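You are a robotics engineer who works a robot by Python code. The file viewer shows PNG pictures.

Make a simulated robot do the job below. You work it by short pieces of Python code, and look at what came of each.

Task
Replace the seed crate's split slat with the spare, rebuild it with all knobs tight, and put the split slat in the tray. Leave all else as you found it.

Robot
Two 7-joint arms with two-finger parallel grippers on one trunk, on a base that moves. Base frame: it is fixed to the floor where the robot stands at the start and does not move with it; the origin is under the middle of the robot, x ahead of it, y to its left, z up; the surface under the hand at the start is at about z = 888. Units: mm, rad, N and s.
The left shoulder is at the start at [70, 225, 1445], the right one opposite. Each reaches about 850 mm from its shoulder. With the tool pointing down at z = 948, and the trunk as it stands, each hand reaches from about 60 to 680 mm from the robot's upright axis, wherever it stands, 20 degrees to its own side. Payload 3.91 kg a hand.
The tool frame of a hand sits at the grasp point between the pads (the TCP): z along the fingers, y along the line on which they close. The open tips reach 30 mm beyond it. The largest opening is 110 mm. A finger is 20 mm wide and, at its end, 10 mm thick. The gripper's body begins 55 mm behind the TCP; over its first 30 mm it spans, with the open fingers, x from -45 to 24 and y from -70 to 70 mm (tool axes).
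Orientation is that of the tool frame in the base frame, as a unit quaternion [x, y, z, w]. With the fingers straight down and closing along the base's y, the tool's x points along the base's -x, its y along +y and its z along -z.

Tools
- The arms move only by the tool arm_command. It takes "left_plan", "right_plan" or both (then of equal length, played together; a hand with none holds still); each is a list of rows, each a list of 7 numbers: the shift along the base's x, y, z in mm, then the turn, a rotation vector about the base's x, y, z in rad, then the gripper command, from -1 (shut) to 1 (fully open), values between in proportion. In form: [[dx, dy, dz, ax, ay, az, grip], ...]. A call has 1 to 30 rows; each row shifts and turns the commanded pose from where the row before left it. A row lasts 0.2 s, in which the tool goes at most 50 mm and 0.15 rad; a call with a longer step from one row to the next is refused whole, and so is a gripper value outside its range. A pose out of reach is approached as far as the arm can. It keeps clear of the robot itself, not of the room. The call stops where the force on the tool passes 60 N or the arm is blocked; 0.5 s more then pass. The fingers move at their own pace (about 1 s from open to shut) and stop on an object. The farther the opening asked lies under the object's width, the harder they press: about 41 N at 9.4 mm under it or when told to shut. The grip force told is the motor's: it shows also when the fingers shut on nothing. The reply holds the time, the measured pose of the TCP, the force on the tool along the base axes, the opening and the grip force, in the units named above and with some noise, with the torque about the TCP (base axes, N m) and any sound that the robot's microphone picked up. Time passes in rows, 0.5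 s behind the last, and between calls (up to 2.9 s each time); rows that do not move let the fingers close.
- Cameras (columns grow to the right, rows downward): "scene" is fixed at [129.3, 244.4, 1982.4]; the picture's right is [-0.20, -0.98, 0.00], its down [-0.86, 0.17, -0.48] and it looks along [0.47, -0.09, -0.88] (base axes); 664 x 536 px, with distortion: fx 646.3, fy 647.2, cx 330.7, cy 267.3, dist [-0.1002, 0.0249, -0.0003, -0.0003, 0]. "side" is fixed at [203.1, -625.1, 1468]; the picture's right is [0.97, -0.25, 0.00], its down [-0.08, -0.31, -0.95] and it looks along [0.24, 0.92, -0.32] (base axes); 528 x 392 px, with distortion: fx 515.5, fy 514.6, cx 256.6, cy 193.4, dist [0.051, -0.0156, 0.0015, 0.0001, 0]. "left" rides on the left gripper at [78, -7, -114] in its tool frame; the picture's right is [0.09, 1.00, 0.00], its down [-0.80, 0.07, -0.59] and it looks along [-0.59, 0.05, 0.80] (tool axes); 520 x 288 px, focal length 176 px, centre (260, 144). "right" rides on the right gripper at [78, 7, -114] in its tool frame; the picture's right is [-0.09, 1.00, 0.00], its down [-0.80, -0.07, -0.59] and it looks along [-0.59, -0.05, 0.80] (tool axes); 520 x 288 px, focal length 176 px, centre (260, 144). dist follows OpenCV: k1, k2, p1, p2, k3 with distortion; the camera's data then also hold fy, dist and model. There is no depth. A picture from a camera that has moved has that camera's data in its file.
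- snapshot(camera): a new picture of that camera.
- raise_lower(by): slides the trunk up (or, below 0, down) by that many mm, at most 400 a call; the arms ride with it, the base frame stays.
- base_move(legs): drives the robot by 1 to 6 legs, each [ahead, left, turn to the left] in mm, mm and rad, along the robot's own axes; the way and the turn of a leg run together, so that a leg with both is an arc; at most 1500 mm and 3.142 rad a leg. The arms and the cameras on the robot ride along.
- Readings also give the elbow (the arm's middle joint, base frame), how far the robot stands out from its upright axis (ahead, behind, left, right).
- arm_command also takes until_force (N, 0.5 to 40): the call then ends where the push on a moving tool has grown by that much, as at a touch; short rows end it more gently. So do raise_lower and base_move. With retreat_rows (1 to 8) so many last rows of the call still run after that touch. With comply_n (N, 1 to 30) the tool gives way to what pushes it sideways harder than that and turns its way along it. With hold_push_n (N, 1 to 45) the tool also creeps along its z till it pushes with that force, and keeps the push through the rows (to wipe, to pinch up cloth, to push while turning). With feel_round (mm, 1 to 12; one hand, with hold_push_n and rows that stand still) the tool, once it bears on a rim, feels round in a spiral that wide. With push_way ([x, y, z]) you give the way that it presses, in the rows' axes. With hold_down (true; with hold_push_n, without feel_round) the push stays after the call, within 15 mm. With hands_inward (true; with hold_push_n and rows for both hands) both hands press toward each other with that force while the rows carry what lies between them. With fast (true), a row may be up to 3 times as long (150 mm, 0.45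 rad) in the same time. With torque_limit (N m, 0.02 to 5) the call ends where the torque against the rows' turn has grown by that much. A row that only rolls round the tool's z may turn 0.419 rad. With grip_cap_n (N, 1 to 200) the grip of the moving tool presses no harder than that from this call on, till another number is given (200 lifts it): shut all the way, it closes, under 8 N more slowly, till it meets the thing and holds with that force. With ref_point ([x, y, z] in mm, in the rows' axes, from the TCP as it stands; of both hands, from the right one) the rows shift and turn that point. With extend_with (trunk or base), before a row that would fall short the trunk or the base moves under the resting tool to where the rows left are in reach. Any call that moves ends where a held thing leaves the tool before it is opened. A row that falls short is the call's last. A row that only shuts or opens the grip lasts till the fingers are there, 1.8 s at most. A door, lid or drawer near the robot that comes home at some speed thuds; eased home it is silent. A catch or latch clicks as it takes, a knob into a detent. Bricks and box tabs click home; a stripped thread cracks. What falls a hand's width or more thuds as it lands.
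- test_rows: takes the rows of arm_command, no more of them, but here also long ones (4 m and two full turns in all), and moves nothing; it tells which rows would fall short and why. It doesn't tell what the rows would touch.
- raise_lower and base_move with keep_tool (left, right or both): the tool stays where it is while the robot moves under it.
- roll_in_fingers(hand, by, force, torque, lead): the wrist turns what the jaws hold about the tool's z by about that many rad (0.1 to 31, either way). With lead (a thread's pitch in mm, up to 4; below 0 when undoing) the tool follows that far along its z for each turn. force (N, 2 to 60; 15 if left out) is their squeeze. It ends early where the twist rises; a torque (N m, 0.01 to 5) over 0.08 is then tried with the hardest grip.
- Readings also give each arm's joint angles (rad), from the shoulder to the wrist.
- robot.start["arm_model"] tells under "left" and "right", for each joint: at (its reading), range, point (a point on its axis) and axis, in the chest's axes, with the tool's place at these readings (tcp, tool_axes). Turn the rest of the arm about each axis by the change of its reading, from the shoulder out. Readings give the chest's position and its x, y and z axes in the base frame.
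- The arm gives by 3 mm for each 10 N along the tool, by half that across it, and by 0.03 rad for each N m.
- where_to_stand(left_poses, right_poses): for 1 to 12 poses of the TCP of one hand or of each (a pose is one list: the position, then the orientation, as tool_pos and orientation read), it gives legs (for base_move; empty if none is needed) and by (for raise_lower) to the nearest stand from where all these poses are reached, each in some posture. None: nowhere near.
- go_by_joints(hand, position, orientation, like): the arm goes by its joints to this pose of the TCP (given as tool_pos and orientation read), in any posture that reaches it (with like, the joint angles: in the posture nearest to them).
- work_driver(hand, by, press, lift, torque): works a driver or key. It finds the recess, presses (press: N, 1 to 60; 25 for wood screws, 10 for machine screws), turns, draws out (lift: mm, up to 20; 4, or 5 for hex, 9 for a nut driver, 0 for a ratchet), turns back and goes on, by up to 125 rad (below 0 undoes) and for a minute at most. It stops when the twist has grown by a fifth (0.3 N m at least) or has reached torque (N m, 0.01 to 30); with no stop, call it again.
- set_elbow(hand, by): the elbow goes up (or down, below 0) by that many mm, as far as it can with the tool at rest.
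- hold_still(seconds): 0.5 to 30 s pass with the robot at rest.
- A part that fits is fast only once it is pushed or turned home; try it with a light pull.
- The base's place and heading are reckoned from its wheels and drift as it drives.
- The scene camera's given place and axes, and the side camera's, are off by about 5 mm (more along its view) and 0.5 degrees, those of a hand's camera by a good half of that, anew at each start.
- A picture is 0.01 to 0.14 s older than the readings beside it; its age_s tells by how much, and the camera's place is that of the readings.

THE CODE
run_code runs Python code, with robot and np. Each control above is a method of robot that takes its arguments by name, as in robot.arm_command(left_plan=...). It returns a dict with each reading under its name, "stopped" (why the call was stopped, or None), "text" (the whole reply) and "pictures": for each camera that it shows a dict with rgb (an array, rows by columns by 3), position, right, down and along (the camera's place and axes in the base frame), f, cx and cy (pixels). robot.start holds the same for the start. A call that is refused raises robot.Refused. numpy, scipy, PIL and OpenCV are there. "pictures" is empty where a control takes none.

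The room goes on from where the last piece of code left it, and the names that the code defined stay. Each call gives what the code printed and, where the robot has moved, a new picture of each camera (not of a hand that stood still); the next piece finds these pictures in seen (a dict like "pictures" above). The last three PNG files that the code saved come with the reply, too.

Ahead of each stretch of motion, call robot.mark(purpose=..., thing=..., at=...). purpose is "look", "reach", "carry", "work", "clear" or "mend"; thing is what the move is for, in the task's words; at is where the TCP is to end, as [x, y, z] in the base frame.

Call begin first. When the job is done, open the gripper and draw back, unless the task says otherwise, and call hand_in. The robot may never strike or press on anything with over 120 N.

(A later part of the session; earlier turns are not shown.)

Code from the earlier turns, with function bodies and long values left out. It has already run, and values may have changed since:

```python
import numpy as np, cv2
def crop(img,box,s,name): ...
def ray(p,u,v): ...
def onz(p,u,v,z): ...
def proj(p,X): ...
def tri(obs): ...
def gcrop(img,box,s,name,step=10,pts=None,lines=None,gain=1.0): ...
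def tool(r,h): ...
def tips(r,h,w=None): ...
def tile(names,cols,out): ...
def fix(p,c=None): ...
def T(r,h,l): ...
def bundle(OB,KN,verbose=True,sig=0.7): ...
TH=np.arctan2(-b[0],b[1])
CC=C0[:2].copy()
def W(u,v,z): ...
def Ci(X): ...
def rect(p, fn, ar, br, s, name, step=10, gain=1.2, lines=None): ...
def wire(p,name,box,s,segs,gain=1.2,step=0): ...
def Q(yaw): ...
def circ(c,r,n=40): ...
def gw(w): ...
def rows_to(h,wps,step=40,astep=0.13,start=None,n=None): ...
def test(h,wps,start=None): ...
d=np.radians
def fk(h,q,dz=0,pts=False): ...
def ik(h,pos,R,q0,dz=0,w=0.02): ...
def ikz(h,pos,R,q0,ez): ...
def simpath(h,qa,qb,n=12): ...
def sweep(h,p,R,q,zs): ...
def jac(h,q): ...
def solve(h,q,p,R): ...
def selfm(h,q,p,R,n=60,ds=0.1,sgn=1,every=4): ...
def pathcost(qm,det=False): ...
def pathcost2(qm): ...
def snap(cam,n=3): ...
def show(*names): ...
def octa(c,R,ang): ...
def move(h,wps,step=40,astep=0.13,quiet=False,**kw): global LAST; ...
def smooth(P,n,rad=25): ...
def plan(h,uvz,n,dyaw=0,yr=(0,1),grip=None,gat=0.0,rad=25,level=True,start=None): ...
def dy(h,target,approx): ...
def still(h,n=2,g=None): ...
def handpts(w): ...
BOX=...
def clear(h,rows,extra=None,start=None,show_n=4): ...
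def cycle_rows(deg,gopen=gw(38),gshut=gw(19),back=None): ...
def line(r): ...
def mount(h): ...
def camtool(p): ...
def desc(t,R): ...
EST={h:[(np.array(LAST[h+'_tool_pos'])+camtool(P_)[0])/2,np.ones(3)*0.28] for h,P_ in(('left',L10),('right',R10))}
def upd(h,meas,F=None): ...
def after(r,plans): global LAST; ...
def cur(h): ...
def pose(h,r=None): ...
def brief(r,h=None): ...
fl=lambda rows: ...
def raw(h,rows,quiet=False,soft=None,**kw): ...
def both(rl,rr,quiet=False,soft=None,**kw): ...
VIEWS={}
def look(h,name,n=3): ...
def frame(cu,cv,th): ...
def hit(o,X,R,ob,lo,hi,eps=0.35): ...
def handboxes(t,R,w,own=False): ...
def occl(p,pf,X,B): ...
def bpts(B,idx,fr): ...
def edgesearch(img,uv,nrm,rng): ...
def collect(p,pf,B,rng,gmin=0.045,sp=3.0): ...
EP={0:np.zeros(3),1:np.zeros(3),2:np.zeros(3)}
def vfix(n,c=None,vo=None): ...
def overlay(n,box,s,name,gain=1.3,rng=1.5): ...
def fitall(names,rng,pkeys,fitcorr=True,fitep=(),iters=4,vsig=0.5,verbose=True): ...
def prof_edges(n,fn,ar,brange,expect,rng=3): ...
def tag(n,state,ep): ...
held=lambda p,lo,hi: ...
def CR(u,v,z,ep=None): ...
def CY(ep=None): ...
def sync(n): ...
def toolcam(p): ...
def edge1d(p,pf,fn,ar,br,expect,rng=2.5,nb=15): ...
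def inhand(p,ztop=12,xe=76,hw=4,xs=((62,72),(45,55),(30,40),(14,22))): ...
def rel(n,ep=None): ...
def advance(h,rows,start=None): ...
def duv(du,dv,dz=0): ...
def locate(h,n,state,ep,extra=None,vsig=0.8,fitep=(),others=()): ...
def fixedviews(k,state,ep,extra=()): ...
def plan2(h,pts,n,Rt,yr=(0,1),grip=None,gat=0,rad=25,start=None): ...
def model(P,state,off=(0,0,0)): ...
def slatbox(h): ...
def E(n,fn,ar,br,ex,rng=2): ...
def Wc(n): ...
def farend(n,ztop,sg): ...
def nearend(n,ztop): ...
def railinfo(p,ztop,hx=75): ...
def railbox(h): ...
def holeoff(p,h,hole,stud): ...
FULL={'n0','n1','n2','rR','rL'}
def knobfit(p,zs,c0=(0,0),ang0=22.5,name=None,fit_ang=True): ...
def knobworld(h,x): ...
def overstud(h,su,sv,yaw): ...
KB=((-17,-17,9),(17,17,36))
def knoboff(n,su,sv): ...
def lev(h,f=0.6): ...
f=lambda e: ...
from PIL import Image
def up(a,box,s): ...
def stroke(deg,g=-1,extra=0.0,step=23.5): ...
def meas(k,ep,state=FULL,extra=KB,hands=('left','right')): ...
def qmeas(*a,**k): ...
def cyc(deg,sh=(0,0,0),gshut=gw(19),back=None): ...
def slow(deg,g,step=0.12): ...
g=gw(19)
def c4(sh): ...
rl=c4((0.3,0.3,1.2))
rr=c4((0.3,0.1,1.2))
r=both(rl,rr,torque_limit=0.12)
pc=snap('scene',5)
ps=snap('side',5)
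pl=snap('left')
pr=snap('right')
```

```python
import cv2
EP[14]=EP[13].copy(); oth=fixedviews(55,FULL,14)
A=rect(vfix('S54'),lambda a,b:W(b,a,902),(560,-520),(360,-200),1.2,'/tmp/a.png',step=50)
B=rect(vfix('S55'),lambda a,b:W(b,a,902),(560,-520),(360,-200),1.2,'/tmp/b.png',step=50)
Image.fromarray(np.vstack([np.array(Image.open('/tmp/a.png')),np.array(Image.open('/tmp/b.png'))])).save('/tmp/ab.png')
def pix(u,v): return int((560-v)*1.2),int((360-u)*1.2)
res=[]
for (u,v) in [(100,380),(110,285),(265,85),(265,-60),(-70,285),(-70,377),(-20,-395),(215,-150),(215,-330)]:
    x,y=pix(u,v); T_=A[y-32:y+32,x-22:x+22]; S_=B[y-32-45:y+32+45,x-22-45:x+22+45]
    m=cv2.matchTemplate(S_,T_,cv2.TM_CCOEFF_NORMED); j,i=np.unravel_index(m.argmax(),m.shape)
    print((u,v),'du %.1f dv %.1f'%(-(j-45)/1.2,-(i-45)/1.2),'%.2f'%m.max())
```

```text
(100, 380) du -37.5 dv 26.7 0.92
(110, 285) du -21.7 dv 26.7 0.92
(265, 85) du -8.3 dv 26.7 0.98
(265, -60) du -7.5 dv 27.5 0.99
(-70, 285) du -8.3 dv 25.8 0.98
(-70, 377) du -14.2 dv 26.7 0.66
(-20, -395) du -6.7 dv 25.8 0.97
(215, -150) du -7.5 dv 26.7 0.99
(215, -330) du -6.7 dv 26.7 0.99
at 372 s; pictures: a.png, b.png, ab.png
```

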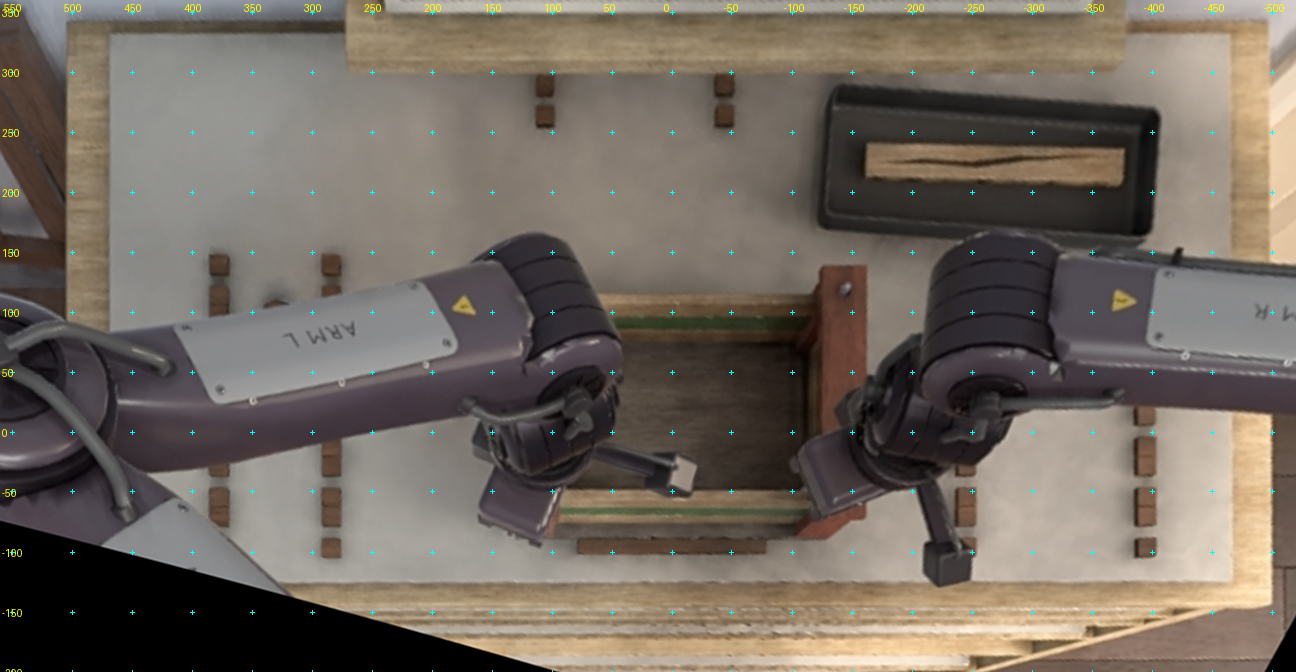

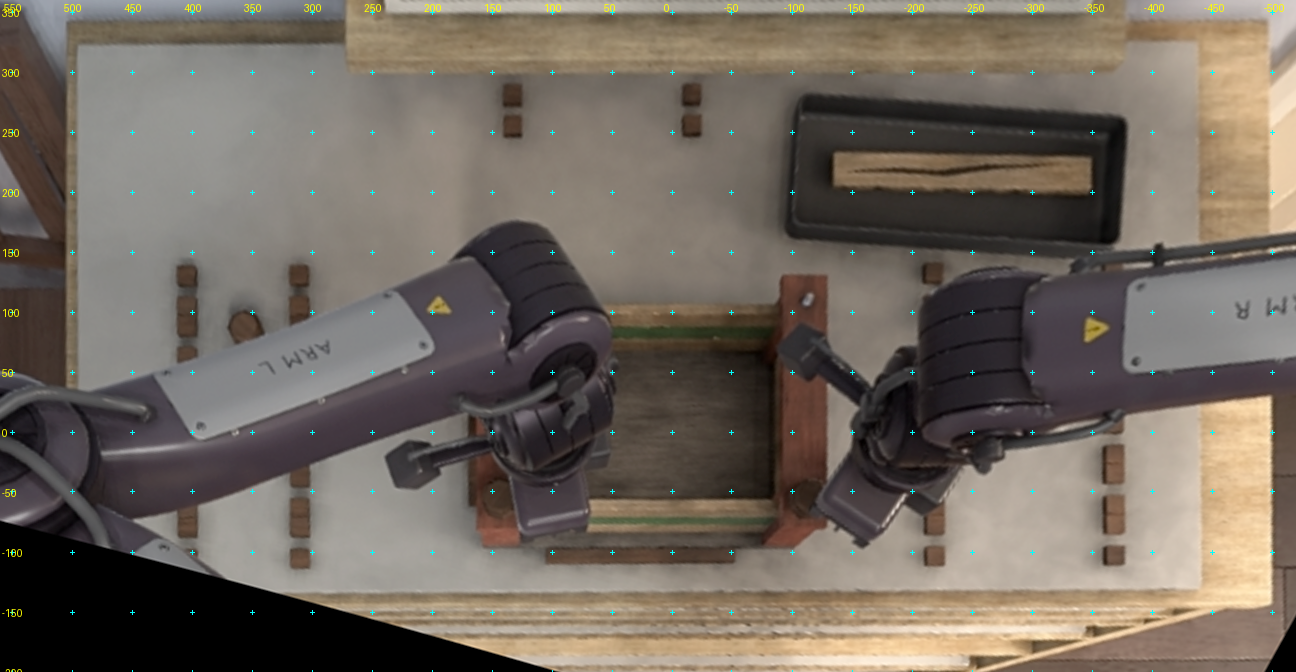

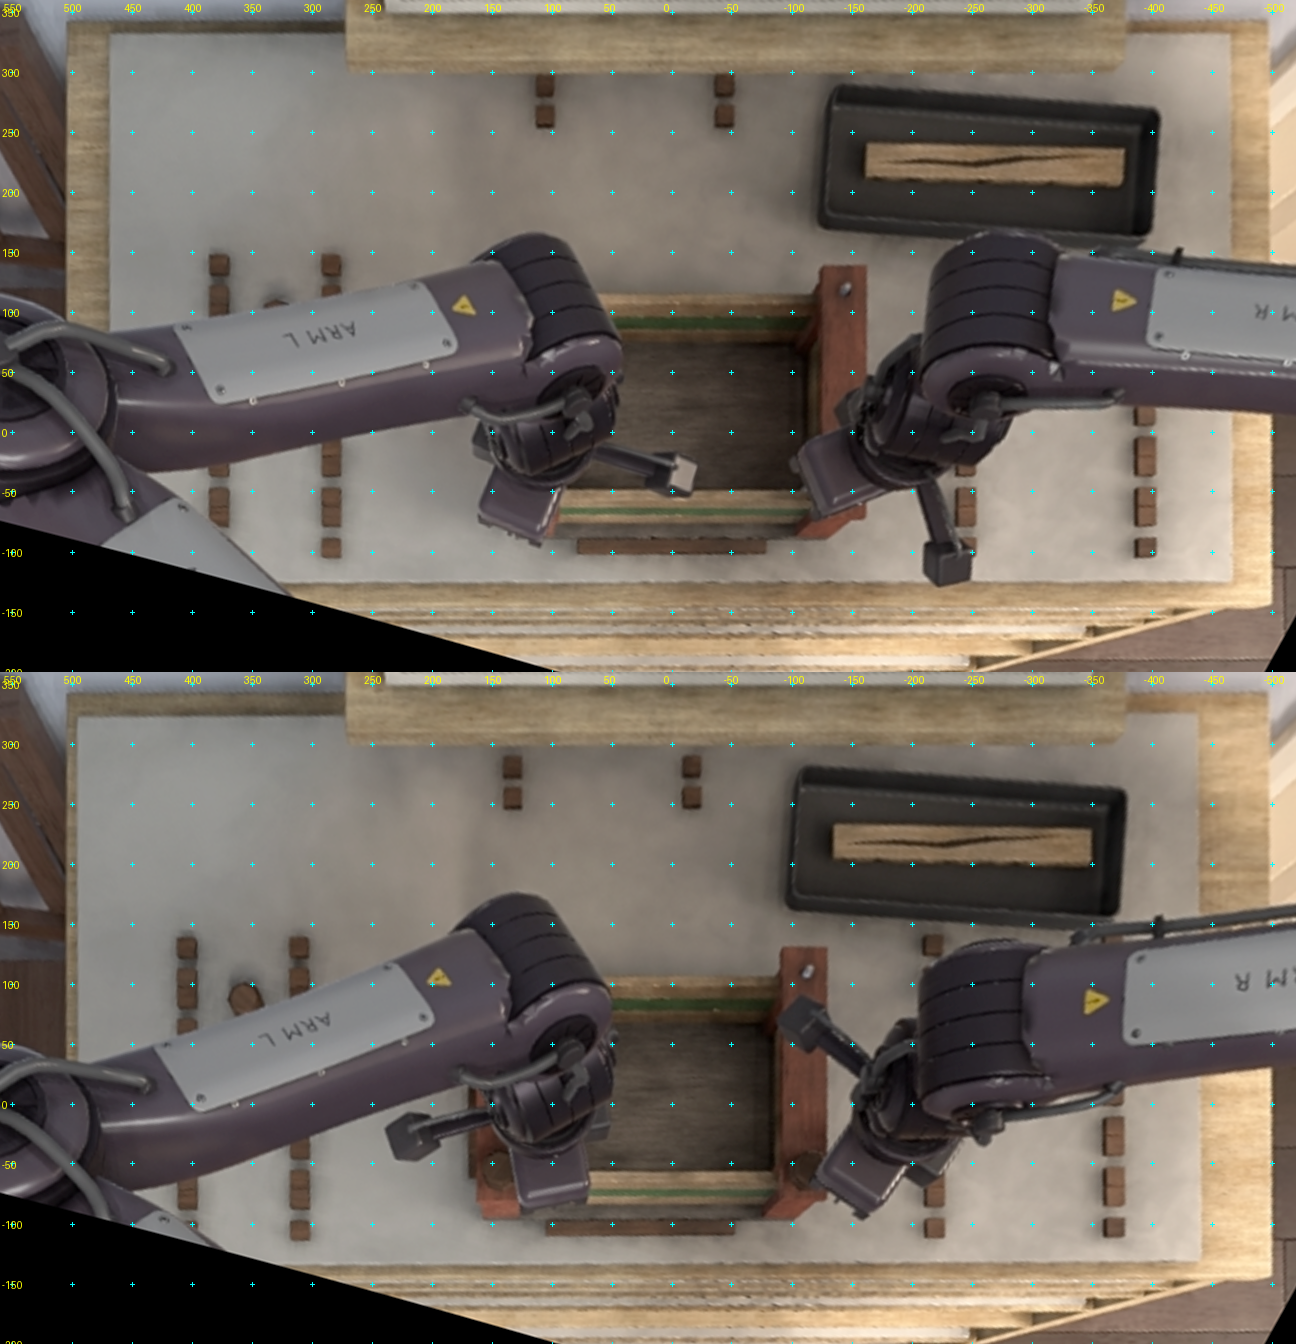

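```python
CC0,TH0=np.array(CC,float).copy(),TH
CC=W(-7.6,26.6,0)[:2].copy(); TH=TH0+d(0.1)
sh=Ci(np.r_[CC0,0]); print('old origin in new frame',sh)
for n in('shelf','card'):
    B=BOX[n]; BOX[n]=((B[0][0]+sh[0],B[0][1]+sh[0]),(B[1][0]+sh[1],B[1][1]+sh[1]),B[2])
print(BOX['shelf'])
ST2=FULL|{'NR','NL'}
for h in('left','right'): EST[h][1]=np.maximum(EST[h][1],0.5)
oth=fixedviews(55,ST2,14)
fitall(oth,5,[],fitcorr=False,iters=3,fitep=(14,))
locate('left','L55',ST2,14,fitep=(14,),others=oth); locate('right','R55',ST2,14,fitep=(14,),others=oth+['L55'])
```

```text
old origin in new frame [  7.55356269 -26.61322398   0.        ]
((np.float64(146.55356269000808), np.float64(407.5535626900081)), (np.float64(-263.6132239814743), np.float64(207.38677601852572)), (1192, 1213))
{}
S55 401 med 0.51  
D55 422 med 0.32  
{14: array([-0.17,  0.74, -0.26])}
{}
L55 234 med 0.34 [ 1.  -0.4  1. ] [ 0.03 -0.04 -0.  ]
S55 385 med 0.24  
D55 417 med 0.27  
{14: array([-0.27,  0.81, -0.15])}
L55 tcp in crate [ -65.5    86.68 1040.63] yaw -79.42 lean -0.31 -0.53
{}
R55 286 med 0.21 [ 0.3 -1.1 -0.7] [0.03 0.   0.01]
S55 386 med 0.21  
D55 414 med 0.29  
L55 241 med 0.35 [0.3 0.3 0.2] [ 0.05 -0.   -0.01]
{14: array([-0.17,  1.18, -0.2 ])}
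R55 tcp in crate [ -69.13 -146.49 1041.11] yaw -124.01 lean 0.07 -0.92
at 372 s; pictures: none, as the robot has not moved
```

```python
ns=['S55','D55','L55','R55']
for rng in (2,1.5): fitall(ns,rng,['Ru','Rv','Rth','Lu','Lv','Lth'],fitcorr=False,iters=3,vsig=0.8,fitep=(14,),verbose=(rng==1.5))
for n in('L55','R55'): rel(n); sync(n)
print(pose('left'),pose('right'),CR(-74.86,114.87,0),CR(-74.86,-114.87,0),CY())
overlay('L55',(130,0,470,170),4,'/tmp/a.png'); overlay('R55',(130,0,470,170),4,'/tmp/b.png')
Image.fromarray(np.vstack([np.array(Image.open('/tmp/a.png')),np.array(Image.open('/tmp/b.png'))])).save('/tmp/ab.png')
ims=[]
for n,sv in(('L55',1),('R55',-1)):
    c=CR(-74.86,sv*114.87,0)
    for z in(1026,1031):
        rect(vfix(n),lambda a,b:W(c[0]+b,c[1]+a,z),(22,-22),(22,-22),8,'/tmp/t.png',step=10,gain=2.0); ims.append(np.array(Image.open('/tmp/t.png')))
Image.fromarray(np.hstack(ims)).save('/tmp/k.png')
```

```text
{'Ru': -83.86, 'Rv': -245.64, 'Rth': 0.01, 'Lu': -85.1, 'Lv': 284.27, 'Lth': -0.1}
S55 380 med 0.21  
D55 420 med 0.28  
L55 241 med 0.35 [0.3 0.1 0.2] [ 0.04 -0.   -0.01]
R55 287 med 0.12 [ 0.1 -0.7 -0. ] [ 0.01  0.   -0.01]
{14: array([-0.2 ,  0.95, -0.19])}
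L55 tcp in crate [ -65.3    86.61 1040.8 ] yaw -79.39 lean -0.34 -0.51
R55 tcp in crate [ -69.13 -146.98 1041.11] yaw -124.04 lean 0.06 -0.95
(array([ -64.1322212 ,   88.69438083, 1040.52937121]), np.float64(-79.64282477755938)) (array([ -68.7978186 , -144.35525817, 1039.84572944]), np.float64(-124.24312863911756)) [-73.47446277 116.4759141    0.        ] [ -74.16120101 -113.2630595     0.        ] -0.17126865649622985
at 372 s; pictures: ab.png, t.png, k.png
```

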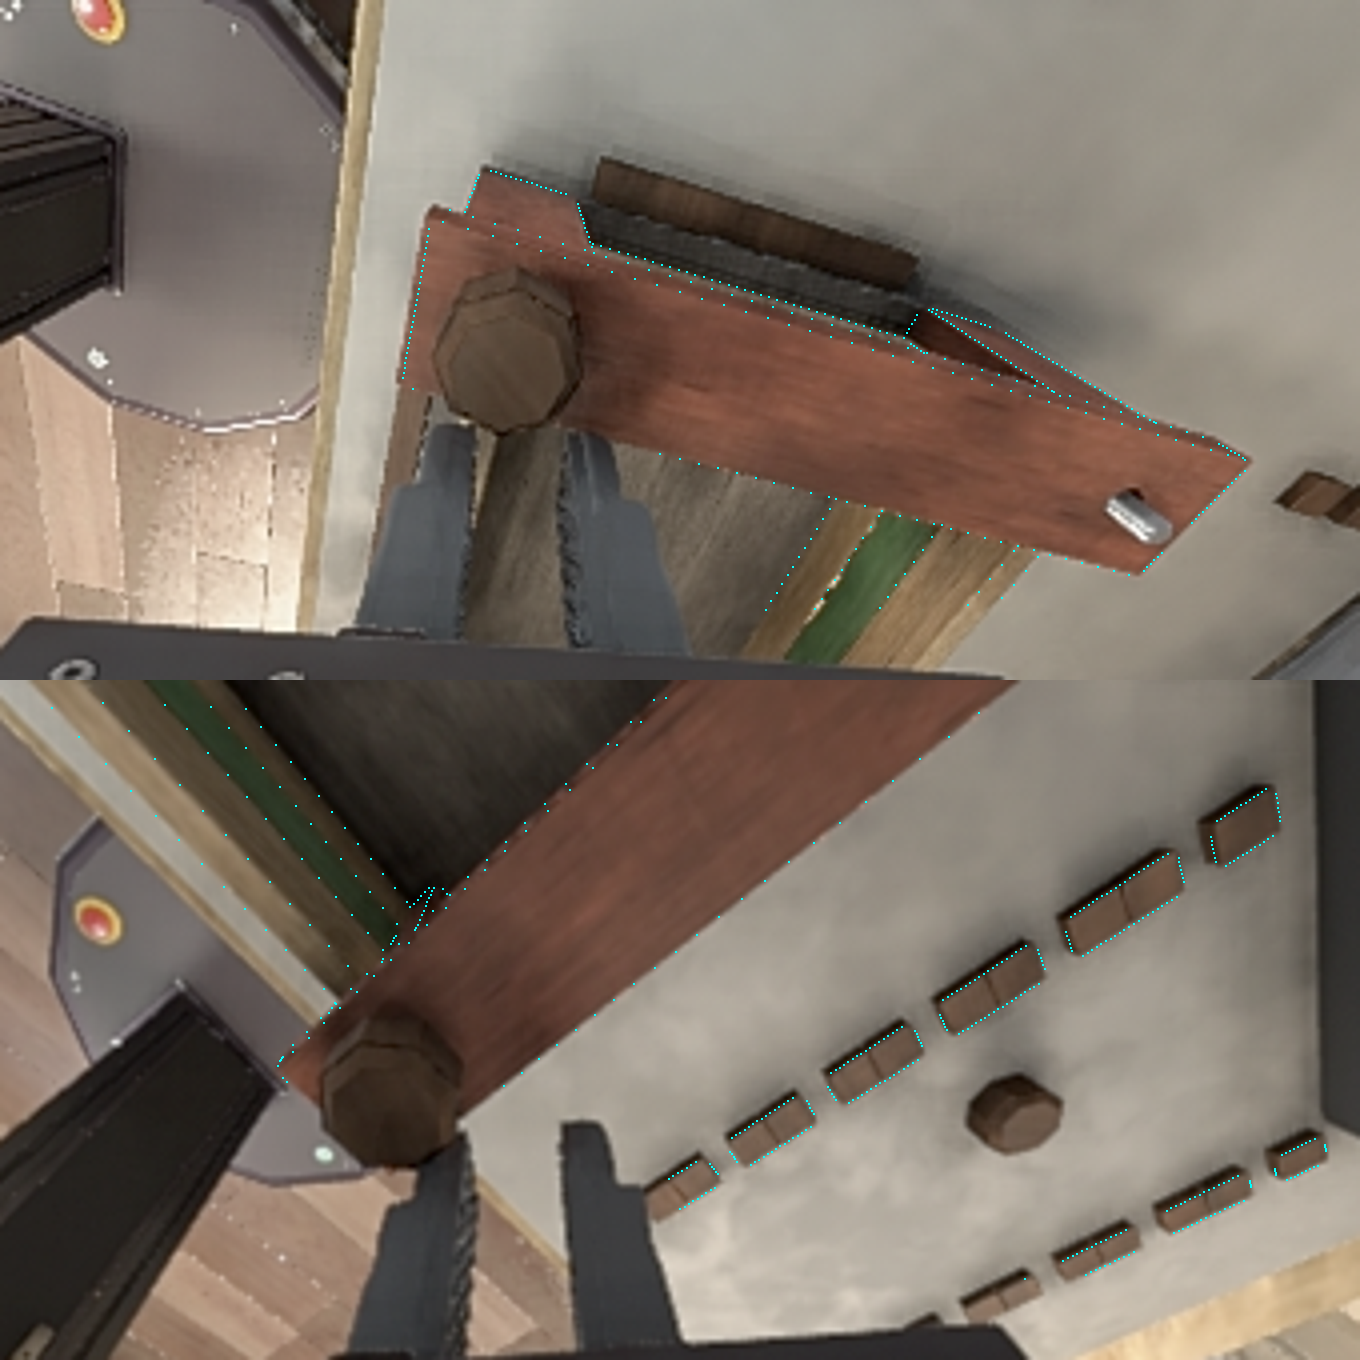

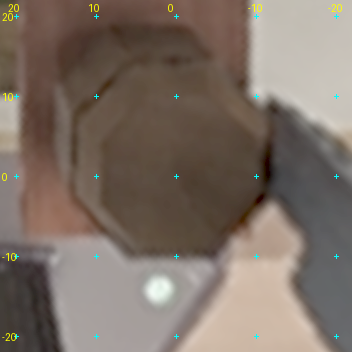

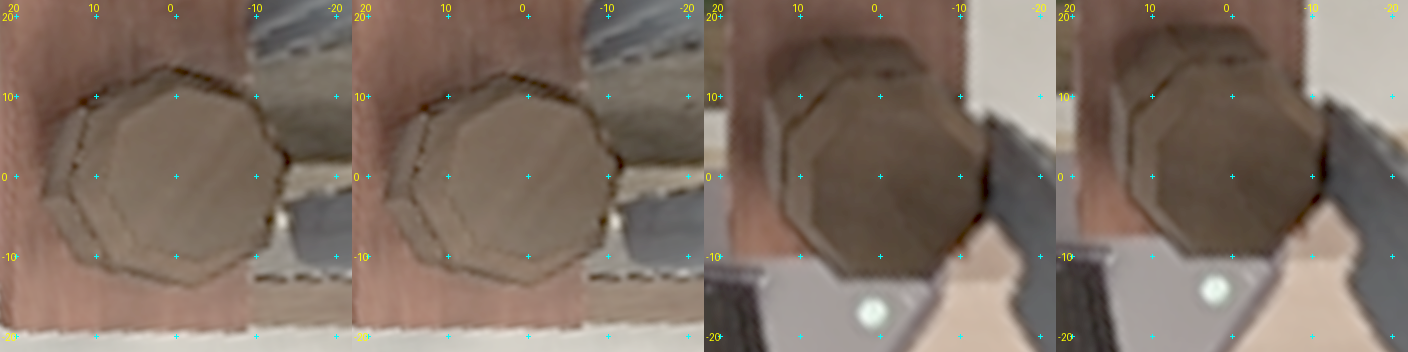

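```python
for n,(a,b) in dict(NR=(-1,-1),NL=(-1,1)).items():
    c=CR(a*74.86,b*114.87,0); BOX['knob'+n]=((c[0]-13,c[0]+13),(c[1]-13,c[1]+13),(1009,1031))
pL,pR=pose('left')[0],pose('right')[0]; cL=CR(-74.86,114.87,0); cR=CR(-74.86,-114.87,0)
rl=plan('left',[(pL[0],pL[1]-1,1068),(cL[0],cL[1],1068),(cL[0],cL[1],1042.3)],13,dy('left',-16,64),yr=(0.23,0.93),grip=gw(42),gat=0.1,rad=10)
rr=plan('right',[(pR[0]-3,pR[1]-4.5,1068),(cR[0],cR[1],1068),(cR[0],cR[1],1042.3)],13,dy('right',314,78),yr=(0.2,1.0),grip=gw(42),gat=0.15,rad=10)
clear('left',rl); clear('right',rr)
print(np.round(rr,2))
print(robot.test_rows(left_plan=fl(rl),right_plan=fl(rr))['text'])
```

```text
left clearance [('railL', (3.2, 0)), ('knobNL', (4.9, 11)), ('postNL', (14.3, 12)), ('wallN', (15.3, 0))]
right clearance [('knobNR', (0.0, 0)), ('railR', (2.6, 0)), ('postNR', (13.6, 0)), ('wallR', (15.2, 12))]
[[-0.35 -0.63  3.77  0.01  0.    0.   -0.65]
 [-0.46 -0.84  4.97  0.    0.    0.   -0.65]
 [-0.55 -1.    5.96  0.    0.    0.   -0.24]
 [-0.68 -0.79  6.75  0.    0.    0.14 -0.24]
 [-1.24  3.63  5.82  0.    0.    0.14 -0.24]
 [-1.26  7.52  0.89  0.    0.    0.14 -0.24]
 [-1.19  7.76  0.    0.    0.    0.14 -0.24]
 [-1.17  7.64 -0.23  0.    0.    0.14 -0.24]
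 [-0.91  5.94 -3.86  0.    0.    0.14 -0.24]
 [-0.2   1.3  -6.64  0.    0.    0.14 -0.24]
 [ 0.    0.   -6.07  0.    0.    0.14 -0.24]
 [ 0.    0.   -5.06  0.    0.    0.14 -0.24]
 [ 0.    0.   -3.83  0.    0.    0.14 -0.24]]
every row is in reach
at 372 s; pictures: scene, side
```

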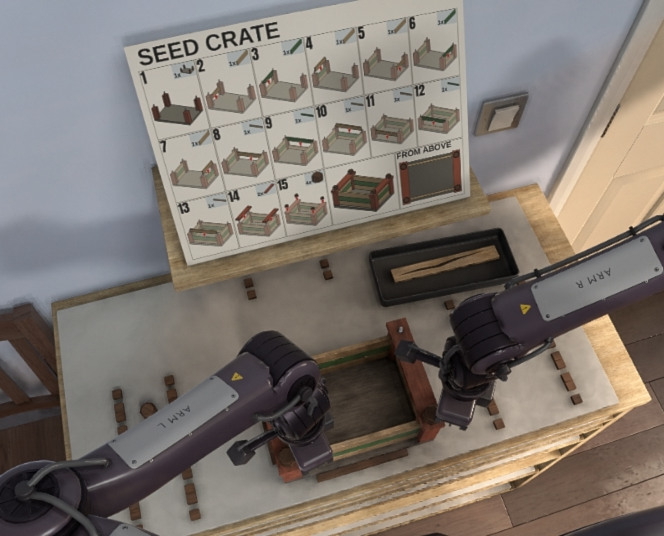

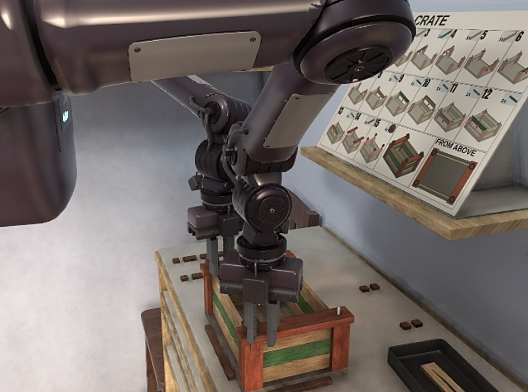

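```python
s=np.array(duv(-1.3,-2.0,0))
rr[0][:3]=list(np.array(rr[0][:3])+s)
for i in(5,6,7): rr[i][:3]=list(np.array(rr[i][:3])-s/3)
robot.mark(purpose='mend',thing='near knobs, to grip them again after the mat slid',at=[float(x) for x in W(cR[0],cR[1],1042.3)])
r=both(rl,rr)
o=qmeas(56,15,ST2,None)
Image.fromarray(np.hstack([up(VIEWS['L56']['rgb'],(190,50,330,190),5),up(VIEWS['R56']['rgb'],(190,50,330,190),5)])).save('/tmp/k.png')
for h in('left','right'):
    z=pose(h)[0][2]; knobfit(VIEWS[h[0].upper()+'56'],(z-1010,z-1027))
```

```text
t=375.9 stopped=None
 left est=[ -74.   116.7 1042.4] read uvz=[ -77.5  118.2 1042.7] yaw=-16.17 lean(u,v)=-0.34,0.06 F=[-0.4, 0.7, -0.2] T=[0.01, 0.0, 0.03] w=41.5 gf=0 j=[1.29, 1.16, -1.77, 2.11, -1.23, -0.32, 2.28]
 right est=[ -74.5 -113.  1042.5] read uvz=[ -76.4 -111.5 1043.8] yaw=-46.13 lean(u,v)=-0.77,0.24 F=[0.1, -0.6, 0.3] T=[0.01, -0.02, -0.03] w=42.5 gf=0 j=[1.82, -0.1, -2.29, 1.77, -0.8, 0.12, -2.18]
L56 tcp in crate [ -78.68  117.12 1042.92] yaw -15.77 lean -0.26 0.13
R56 tcp in crate [ -77.28 -112.92 1043.95] yaw -45.90 lean -0.68 0.24
[-0.3746493   0.61447557 -0.30321036]
left knob in tool [-3.29 -1.   22.57] n 24 res 0.33
right knob in tool [-2.9  -0.15 24.38] n 23 res 0.27
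at 376 s; pictures: scene, right, left, side, k.png
```

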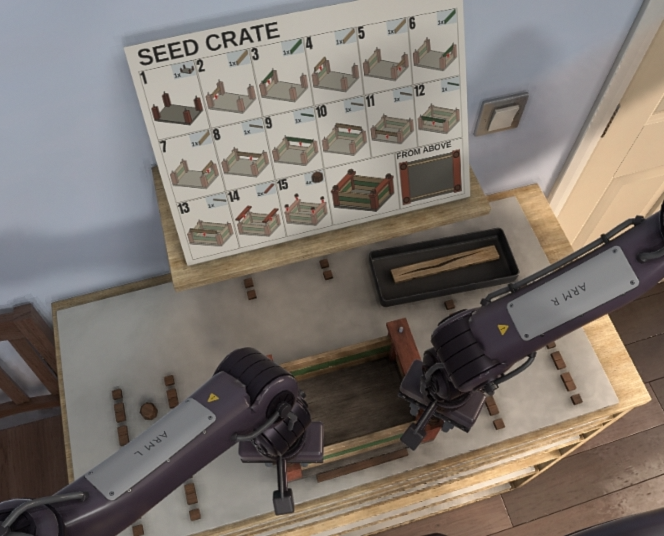

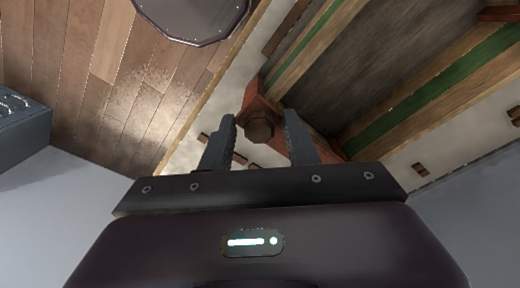

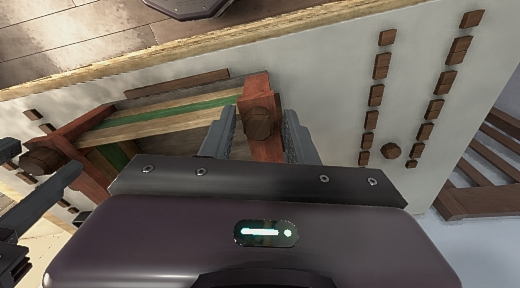

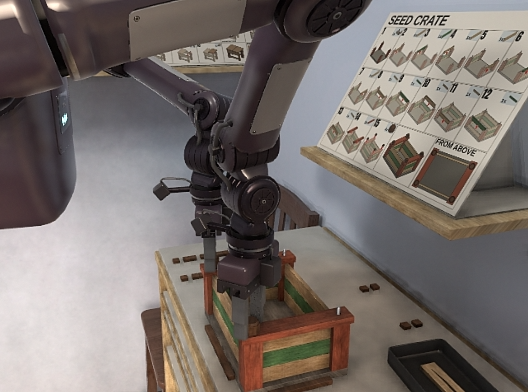

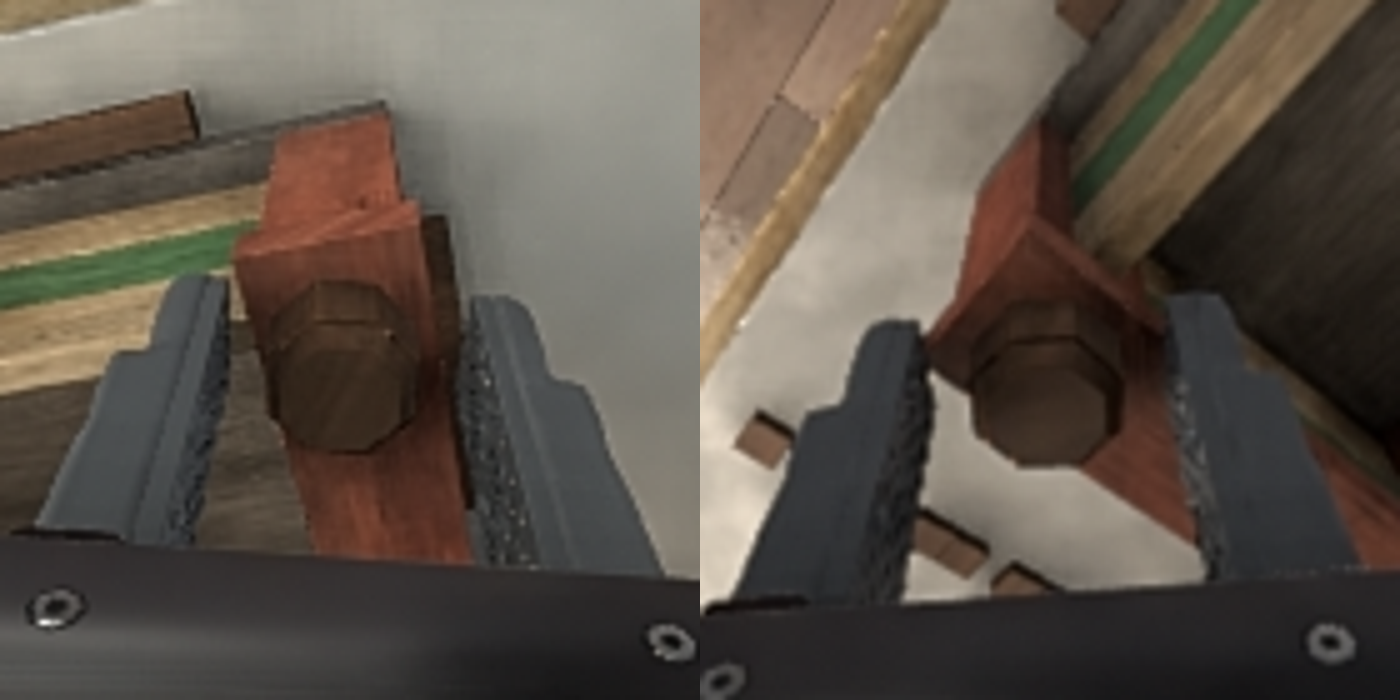

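```python
g=gw(19)
def lv(h):
    z=cur(h)[1].as_matrix()[:,2]; return np.cross(z,[0,0,-1])
rl=[[*duv(3.6,-2.1,-0.5),*lv('left'),gw(42)],[0,0,0,0,0,0,gw(42)],[0,0,0,0,0,0,g]]
rr=[[*duv(2.2,-1.9,-1.4),*(lv('right')*0.7+[0,0,d(-1)]),gw(42)],[0,0,0,0,0,0,gw(42)],[0,0,0,0,0,0,g]]
robot.mark(purpose='work',thing='screw the near knobs tight',at=[float(x) for x in W(cR[0],cR[1],1041.5)])
r=both(rl,rr)
o=qmeas(57,16,ST2,KB)
for h in('left','right'):
    z=pose(h)[0][2]; knobfit(VIEWS[h[0].upper()+'57'],(z-1010,z-1027))
```

```text
t=378.0 stopped=None
 left est=[ -73.3  116.2 1042.5] read uvz=[ -72.2  116.  1043.4] yaw=-16.17 lean(u,v)=0.27,0.18 F=[1.7, 2.4, 0.2] T=[-0.09, 0.05, -0.06] w=26.3 gf=25 j=[1.29, 1.15, -1.76, 2.1, -1.23, -0.33, 2.29]
 right est=[ -74.7 -113.5 1042.6] read uvz=[ -74.6 -114.7 1043.5] yaw=-47.11 lean(u,v)=-0.05,-0.10 F=[-2.0, -2.0, 1.1] T=[-0.02, 0.04, 0.0] w=26.2 gf=28 j=[1.82, -0.1, -2.29, 1.77, -0.8, 0.11, -2.16]
L57 tcp in crate [ -74.39  115.19 1042.49] yaw -15.84 lean 0.19 0.14
R57 tcp in crate [ -75.87 -114.55 1043.5 ] yaw -46.94 lean -0.15 -0.13
[-0.12459093  0.53123778 -0.26100241]
left knob in tool [ 1.94 -0.21 22.8 ] n 21 res 0.33
right knob in tool [-2.000e-02  9.000e-02  2.164e+01] n 21 res 0.34
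at 378 s; pictures: scene, right, left, side
```

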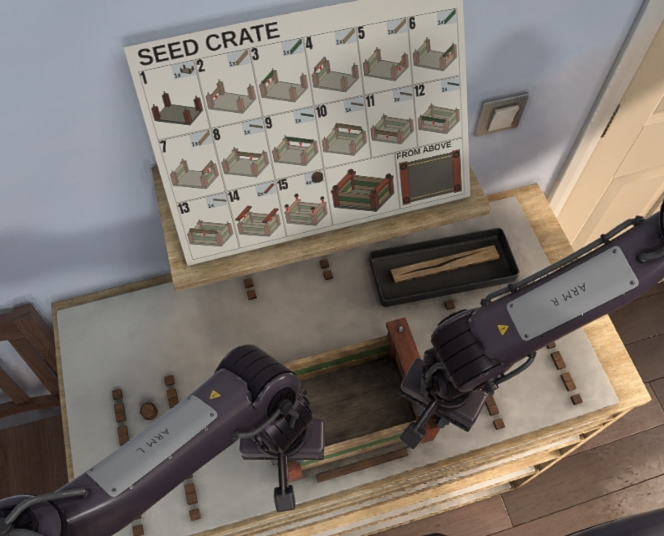

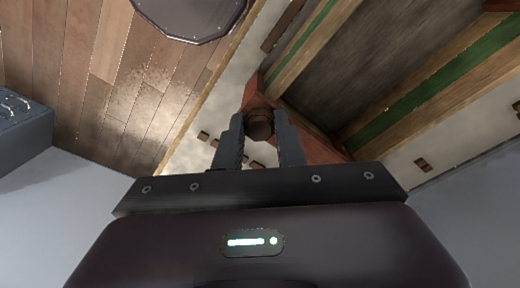

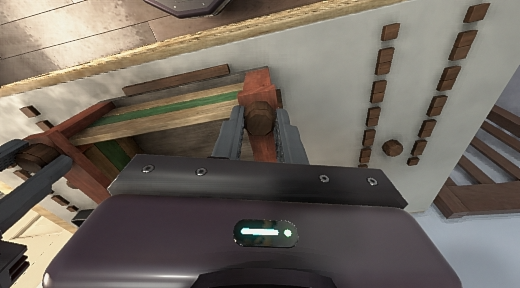

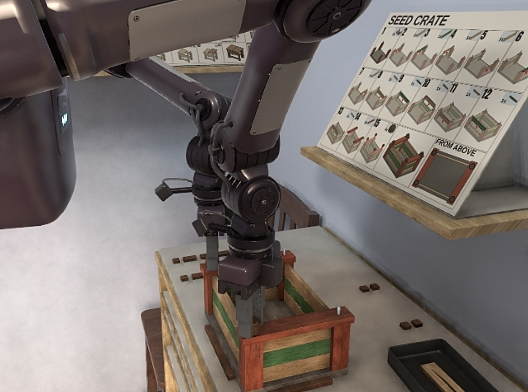

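```python
A=[0.41]*5+[0.33,0.26,0.2,0.16,0.14]+[0.12]*13
print(np.degrees(sum(A)))
rl=[[*duv(-0.14 if i<8 else 0,0.04 if i<8 else 0,-a/2/np.pi),0,0,-a,g] for i,a in enumerate(A)]
rr=[[0,0,-a/2/np.pi,0,0,-a,g] for a in A]
r=both(rl,rr,torque_limit=0.12)
```

```text
269.2901637114869
t=380.9 stopped=stopped in row 12 (left hand): the torque grew by the amount asked; the commanded pose is now the measured one
 left est=[ -75.   116.5 1041.2] read uvz=[ -74.9  116.8 1041.2] yaw=157.14 lean(u,v)=-0.56,0.14 F=[-0.6, 0.4, -0.7] T=[0.1, -0.02, -0.06] w=26.3 gf=25 j=[1.46, 1.12, -1.97, 2.1, -1.16, -0.29, -0.95]
 right est=[ -74.9 -113.3 1043. ] read uvz=[ -74.6 -115.1 1043. ] yaw=126.16 lean(u,v)=-0.20,0.11 F=[-0.2, -1.4, 1.0] T=[0.04, -0.07, -0.02] w=26.2 gf=28 j=[1.43, 0.12, -1.88, 1.68, -1.25, -0.18, 0.84]
at 381 s; pictures: scene, right, left, side
```

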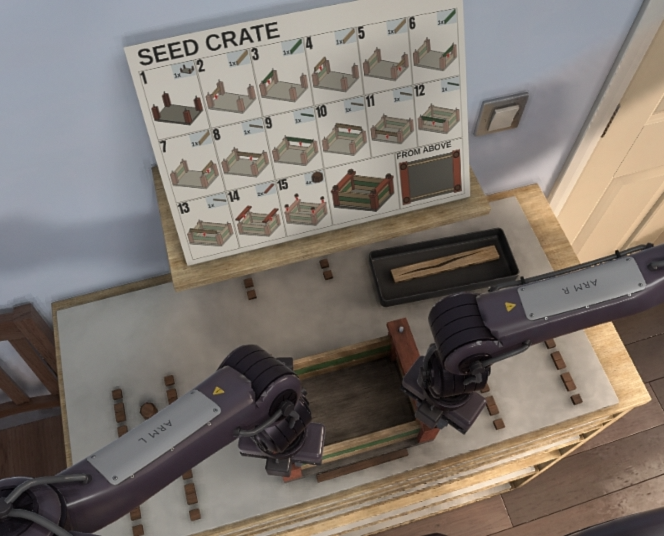

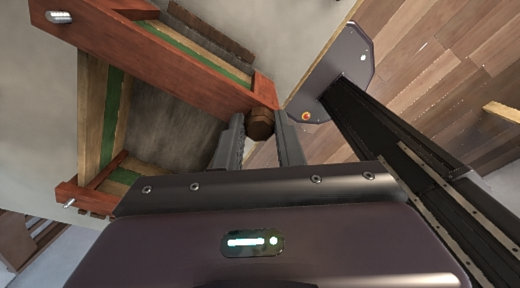

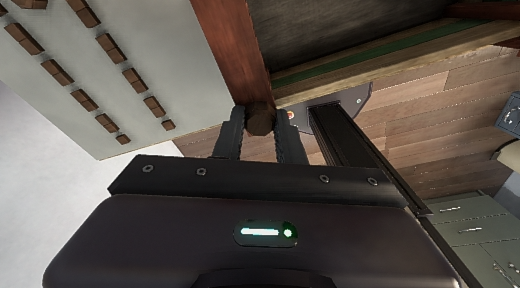

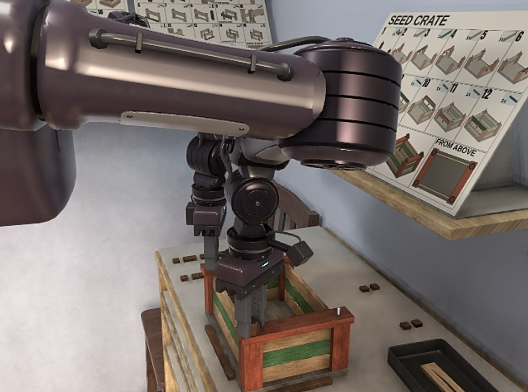

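```python
A=[0.12]*14
rl=[[0,0,-a/2/np.pi,0,0,-a,g] for a in A]
rr=[[0,0,-a/2/np.pi,0,0,-a,g] for a in A]
r=both(rl,rr,torque_limit=0.17)
```

```text
t=381.9 stopped=stopped in row 3 (left hand): the torque grew by the amount asked; the commanded pose is now the measured one
 left est=[ -74.9  116.5 1041.2] read uvz=[ -74.7  116.9 1041.4] yaw=149.68 lean(u,v)=-0.65,0.21 F=[-0.6, 0.4, -0.4] T=[-0.05, -0.01, -0.21] w=26.3 gf=25 j=[1.46, 1.12, -1.97, 2.1, -1.17, -0.28, -1.08]
 right est=[ -74.9 -113.4 1043.3] read uvz=[ -75.3 -114.2 1043.8] yaw=119.13 lean(u,v)=-0.22,-0.13 F=[0.6, -1.3, -0.7] T=[0.03, -0.07, -0.01] w=26.2 gf=27 j=[1.42, 0.13, -1.87, 1.68, -1.27, -0.18, 0.96]
at 382 s; pictures: scene, right, left, side
```

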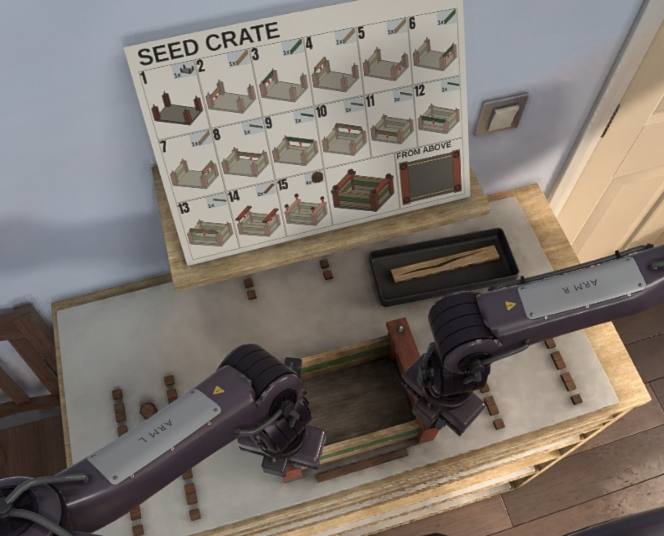

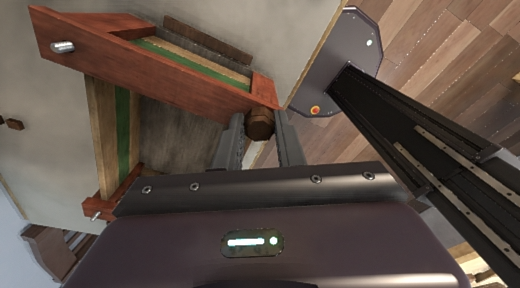

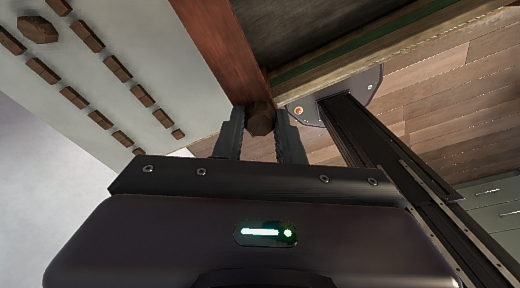

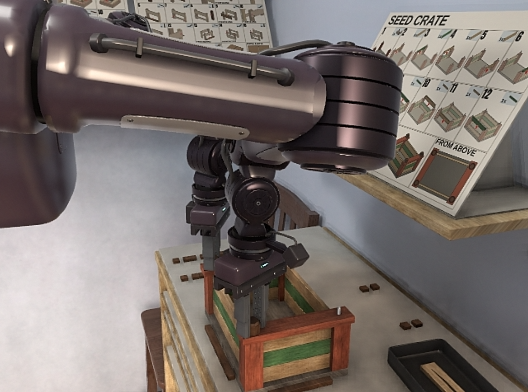

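```python
r=raw('right',[[0,0,-a/2/np.pi,0,0,-a,g] for a in [0.12]*15],torque_limit=0.14)
print(line(r))
```

```text
t=385.6 stopped=stopped in row 15 (right hand): the torque grew by the amount asked; the commanded pose is now the measured one
 right est=[ -75.  -113.6 1043. ] read uvz=[ -75.4 -114.1 1043.1] yaw=19.10 lean(u,v)=0.09,0.24 F=[-0.4, 0.3, -2.0] T=[0.04, 0.04, -0.15] w=26.2 gf=28 j=[1.4, 0.13, -1.85, 1.69, -1.28, -0.21, 2.7]
l [ -74.5  116.5 1041.7] y150.0 F[-0.2, -0.4, 0.4] T-0.02 w26.0 | r [ -75.4 -114.1 1043.1] y19.1 F[-0.4, 0.3, -2.0] T-0.15 w26.2 t=385.6 stopped in row 15 (right hand): the torque grew by the amount asked; the commanded pose is now the measured one
at 386 s; pictures: scene, right, side
```

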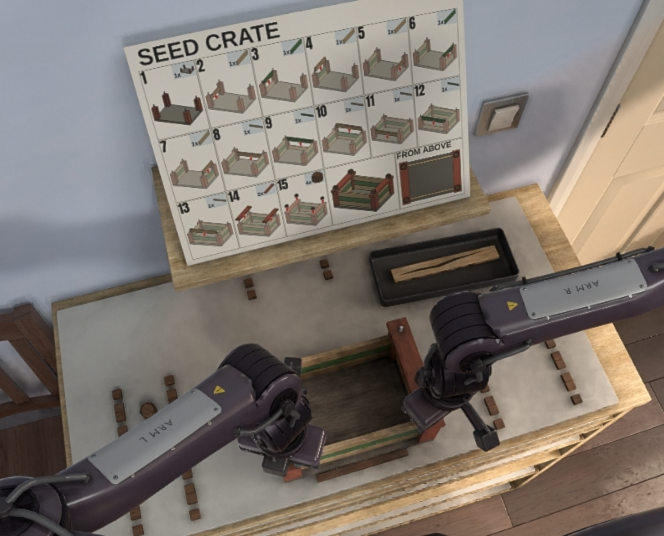

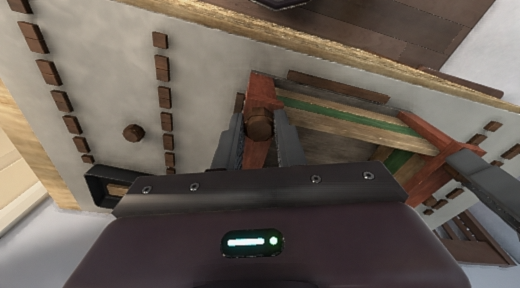

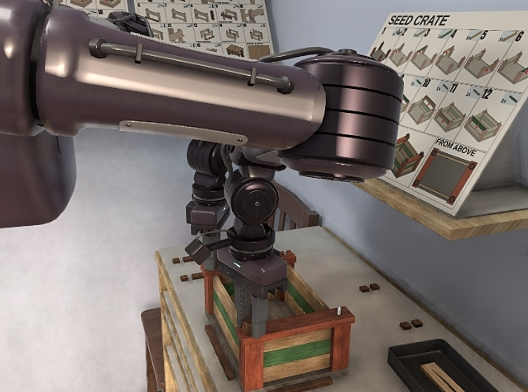

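```python
def snug(al,ar,n=3):
    mk=lambda a:[[0,0,0,0,0,-d(a)/n,-1]]*n+[[0,0,0,0,0,0,-1]]*2
    if al and ar: r=both(mk(al),mk(ar),quiet=True)
    elif al: r=raw('left',mk(al),quiet=True)
    else: r=raw('right',mk(ar),quiet=True)
    print(line(r),[round(r[h+'_joint angles'][6],2) for h in('left','right')],[r[h+'_ft_torque'] for h in('left','right')])
    ex=[l for l in r['text'].split('\n') if not l.startswith(('left','right','clock','trunk','robot x','stands','chest','stopped in'))]
    if ex: print(ex)
    return r
r=snug(8,8)
```

```text
l [ -74.7  116.7 1042.6] y142.7 F[2.2, -0.4, -0.5] T0.32 w26.1 | r [ -75.1 -114.  1043.6] y12.0 F[-2.8, -0.1, -1.1] T0.11 w25.7 t=386.7 None [-1.2, 2.81] [[0.01, -0.06, 0.32], [0.07, 0.07, 0.11]]
at 387 s; pictures: scene, right, left, side
```

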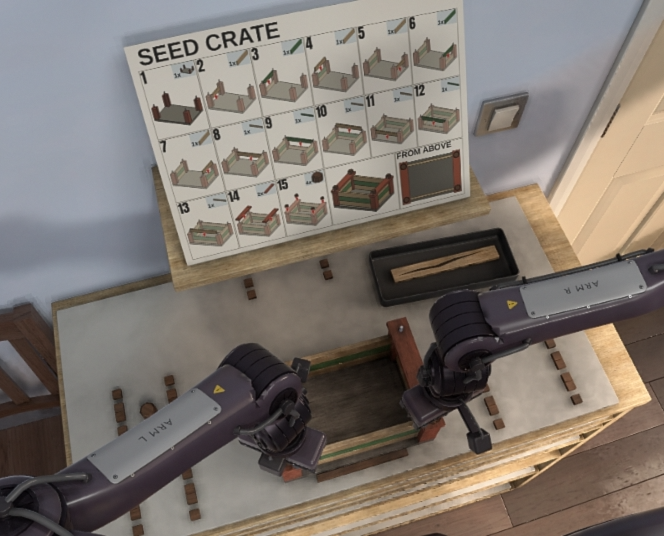

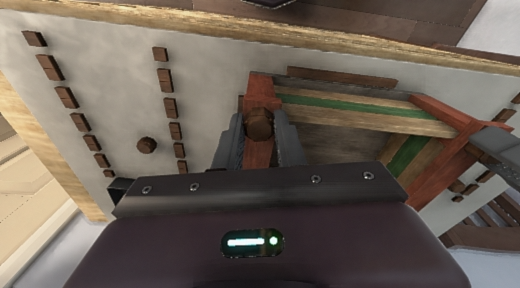

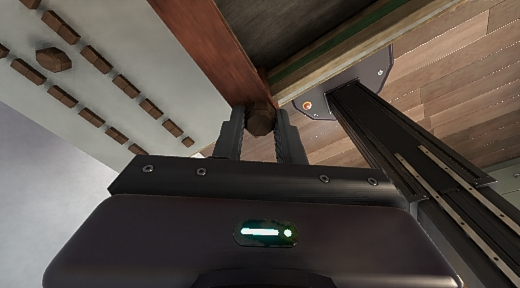

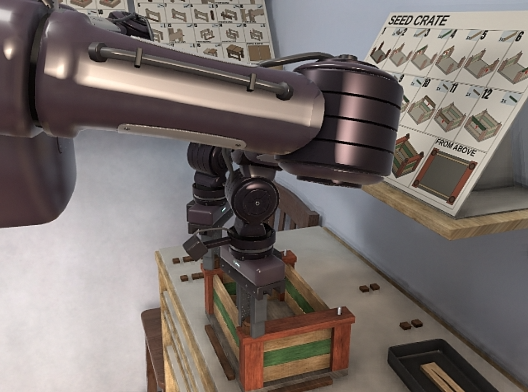

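```python
print(r["right joints allow a turn about the tool's z of"],r["left joints allow a turn about the tool's z of"])
t=robot.test_rows(right_plan=[[0,0,0,0,0,-d(20)/5,-1]]*5); print(t['text'])
T=[]
for i in range(6):
    s=robot.snapshot(camera='side'); T.append([s.get('left_ft_torque'),s.get('right_ft_torque'),s.get('clock')])
print(T)
```

```text
[0.175, -4.887] [1.745, -4.189]
right hand would fall short: row 5 (row 5: joint 5, 7 at its end (1 is at the shoulder); short by 2.0 mm and 0.07 rad; another posture of the arm reaches the last pose; with extend_with the robot looks for a place from which the rows are in reach)
[[None, None, None], [None, None, None], [None, None, None], [None, None, None], [None, None, None], [None, None, None]]
at 387 s; pictures: scene, side
```

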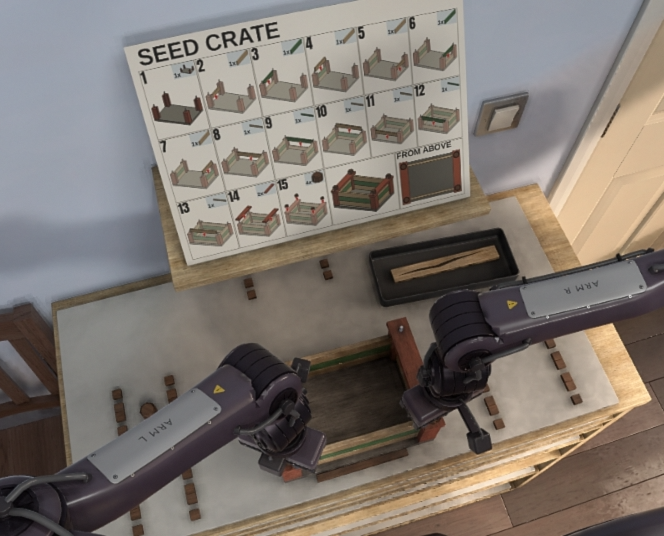

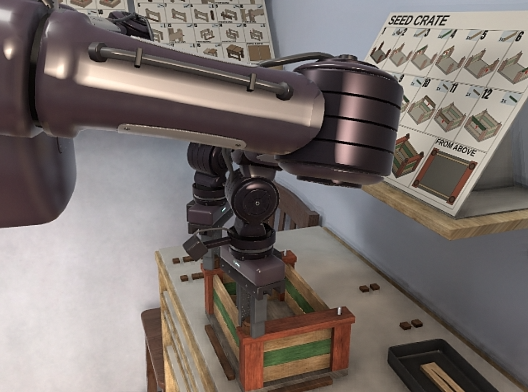

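```python
go=gw(38)
rr=[[0,0,0,0,0,0,go]]+[[0,0,-0.15,0,0,d(22.4),go]]*4+[[0,0,0,0,0,0,-1]]+[[0,0,0,0,0,-d(3.5),-1]]*3+[[0,0,0,0,0,0,-1]]*3
rl=[[0,0,0,0,0,0,-1]]*6+[[0,0,0,0,0,-d(1.2),-1]]*3+[[0,0,0,0,0,0,-1]]*3
r=both(rl,rr)
```

```text
t=390.5 stopped=None
 left est=[ -74.8  116.7 1041.8] read uvz=[ -74.6  118.1 1042.1] yaw=139.08 lean(u,v)=-0.65,0.52 F=[2.4, 2.9, 0.2] T=[-0.14, 0.21, 0.26] w=26.1 gf=40 j=[1.46, 1.11, -1.98, 2.1, -1.16, -0.29, -1.26]
 right est=[ -75.  -113.7 1043.1] read uvz=[ -75.2 -114.3 1044.6] yaw=91.08 lean(u,v)=-0.25,-0.07 F=[-2.9, -2.4, 0.6] T=[-0.05, -0.19, 0.33] w=25.8 gf=41 j=[1.55, 0.08, -2.01, 1.71, -1.13, -0.08, 1.51]
at 391 s; pictures: scene, right, left, side
```

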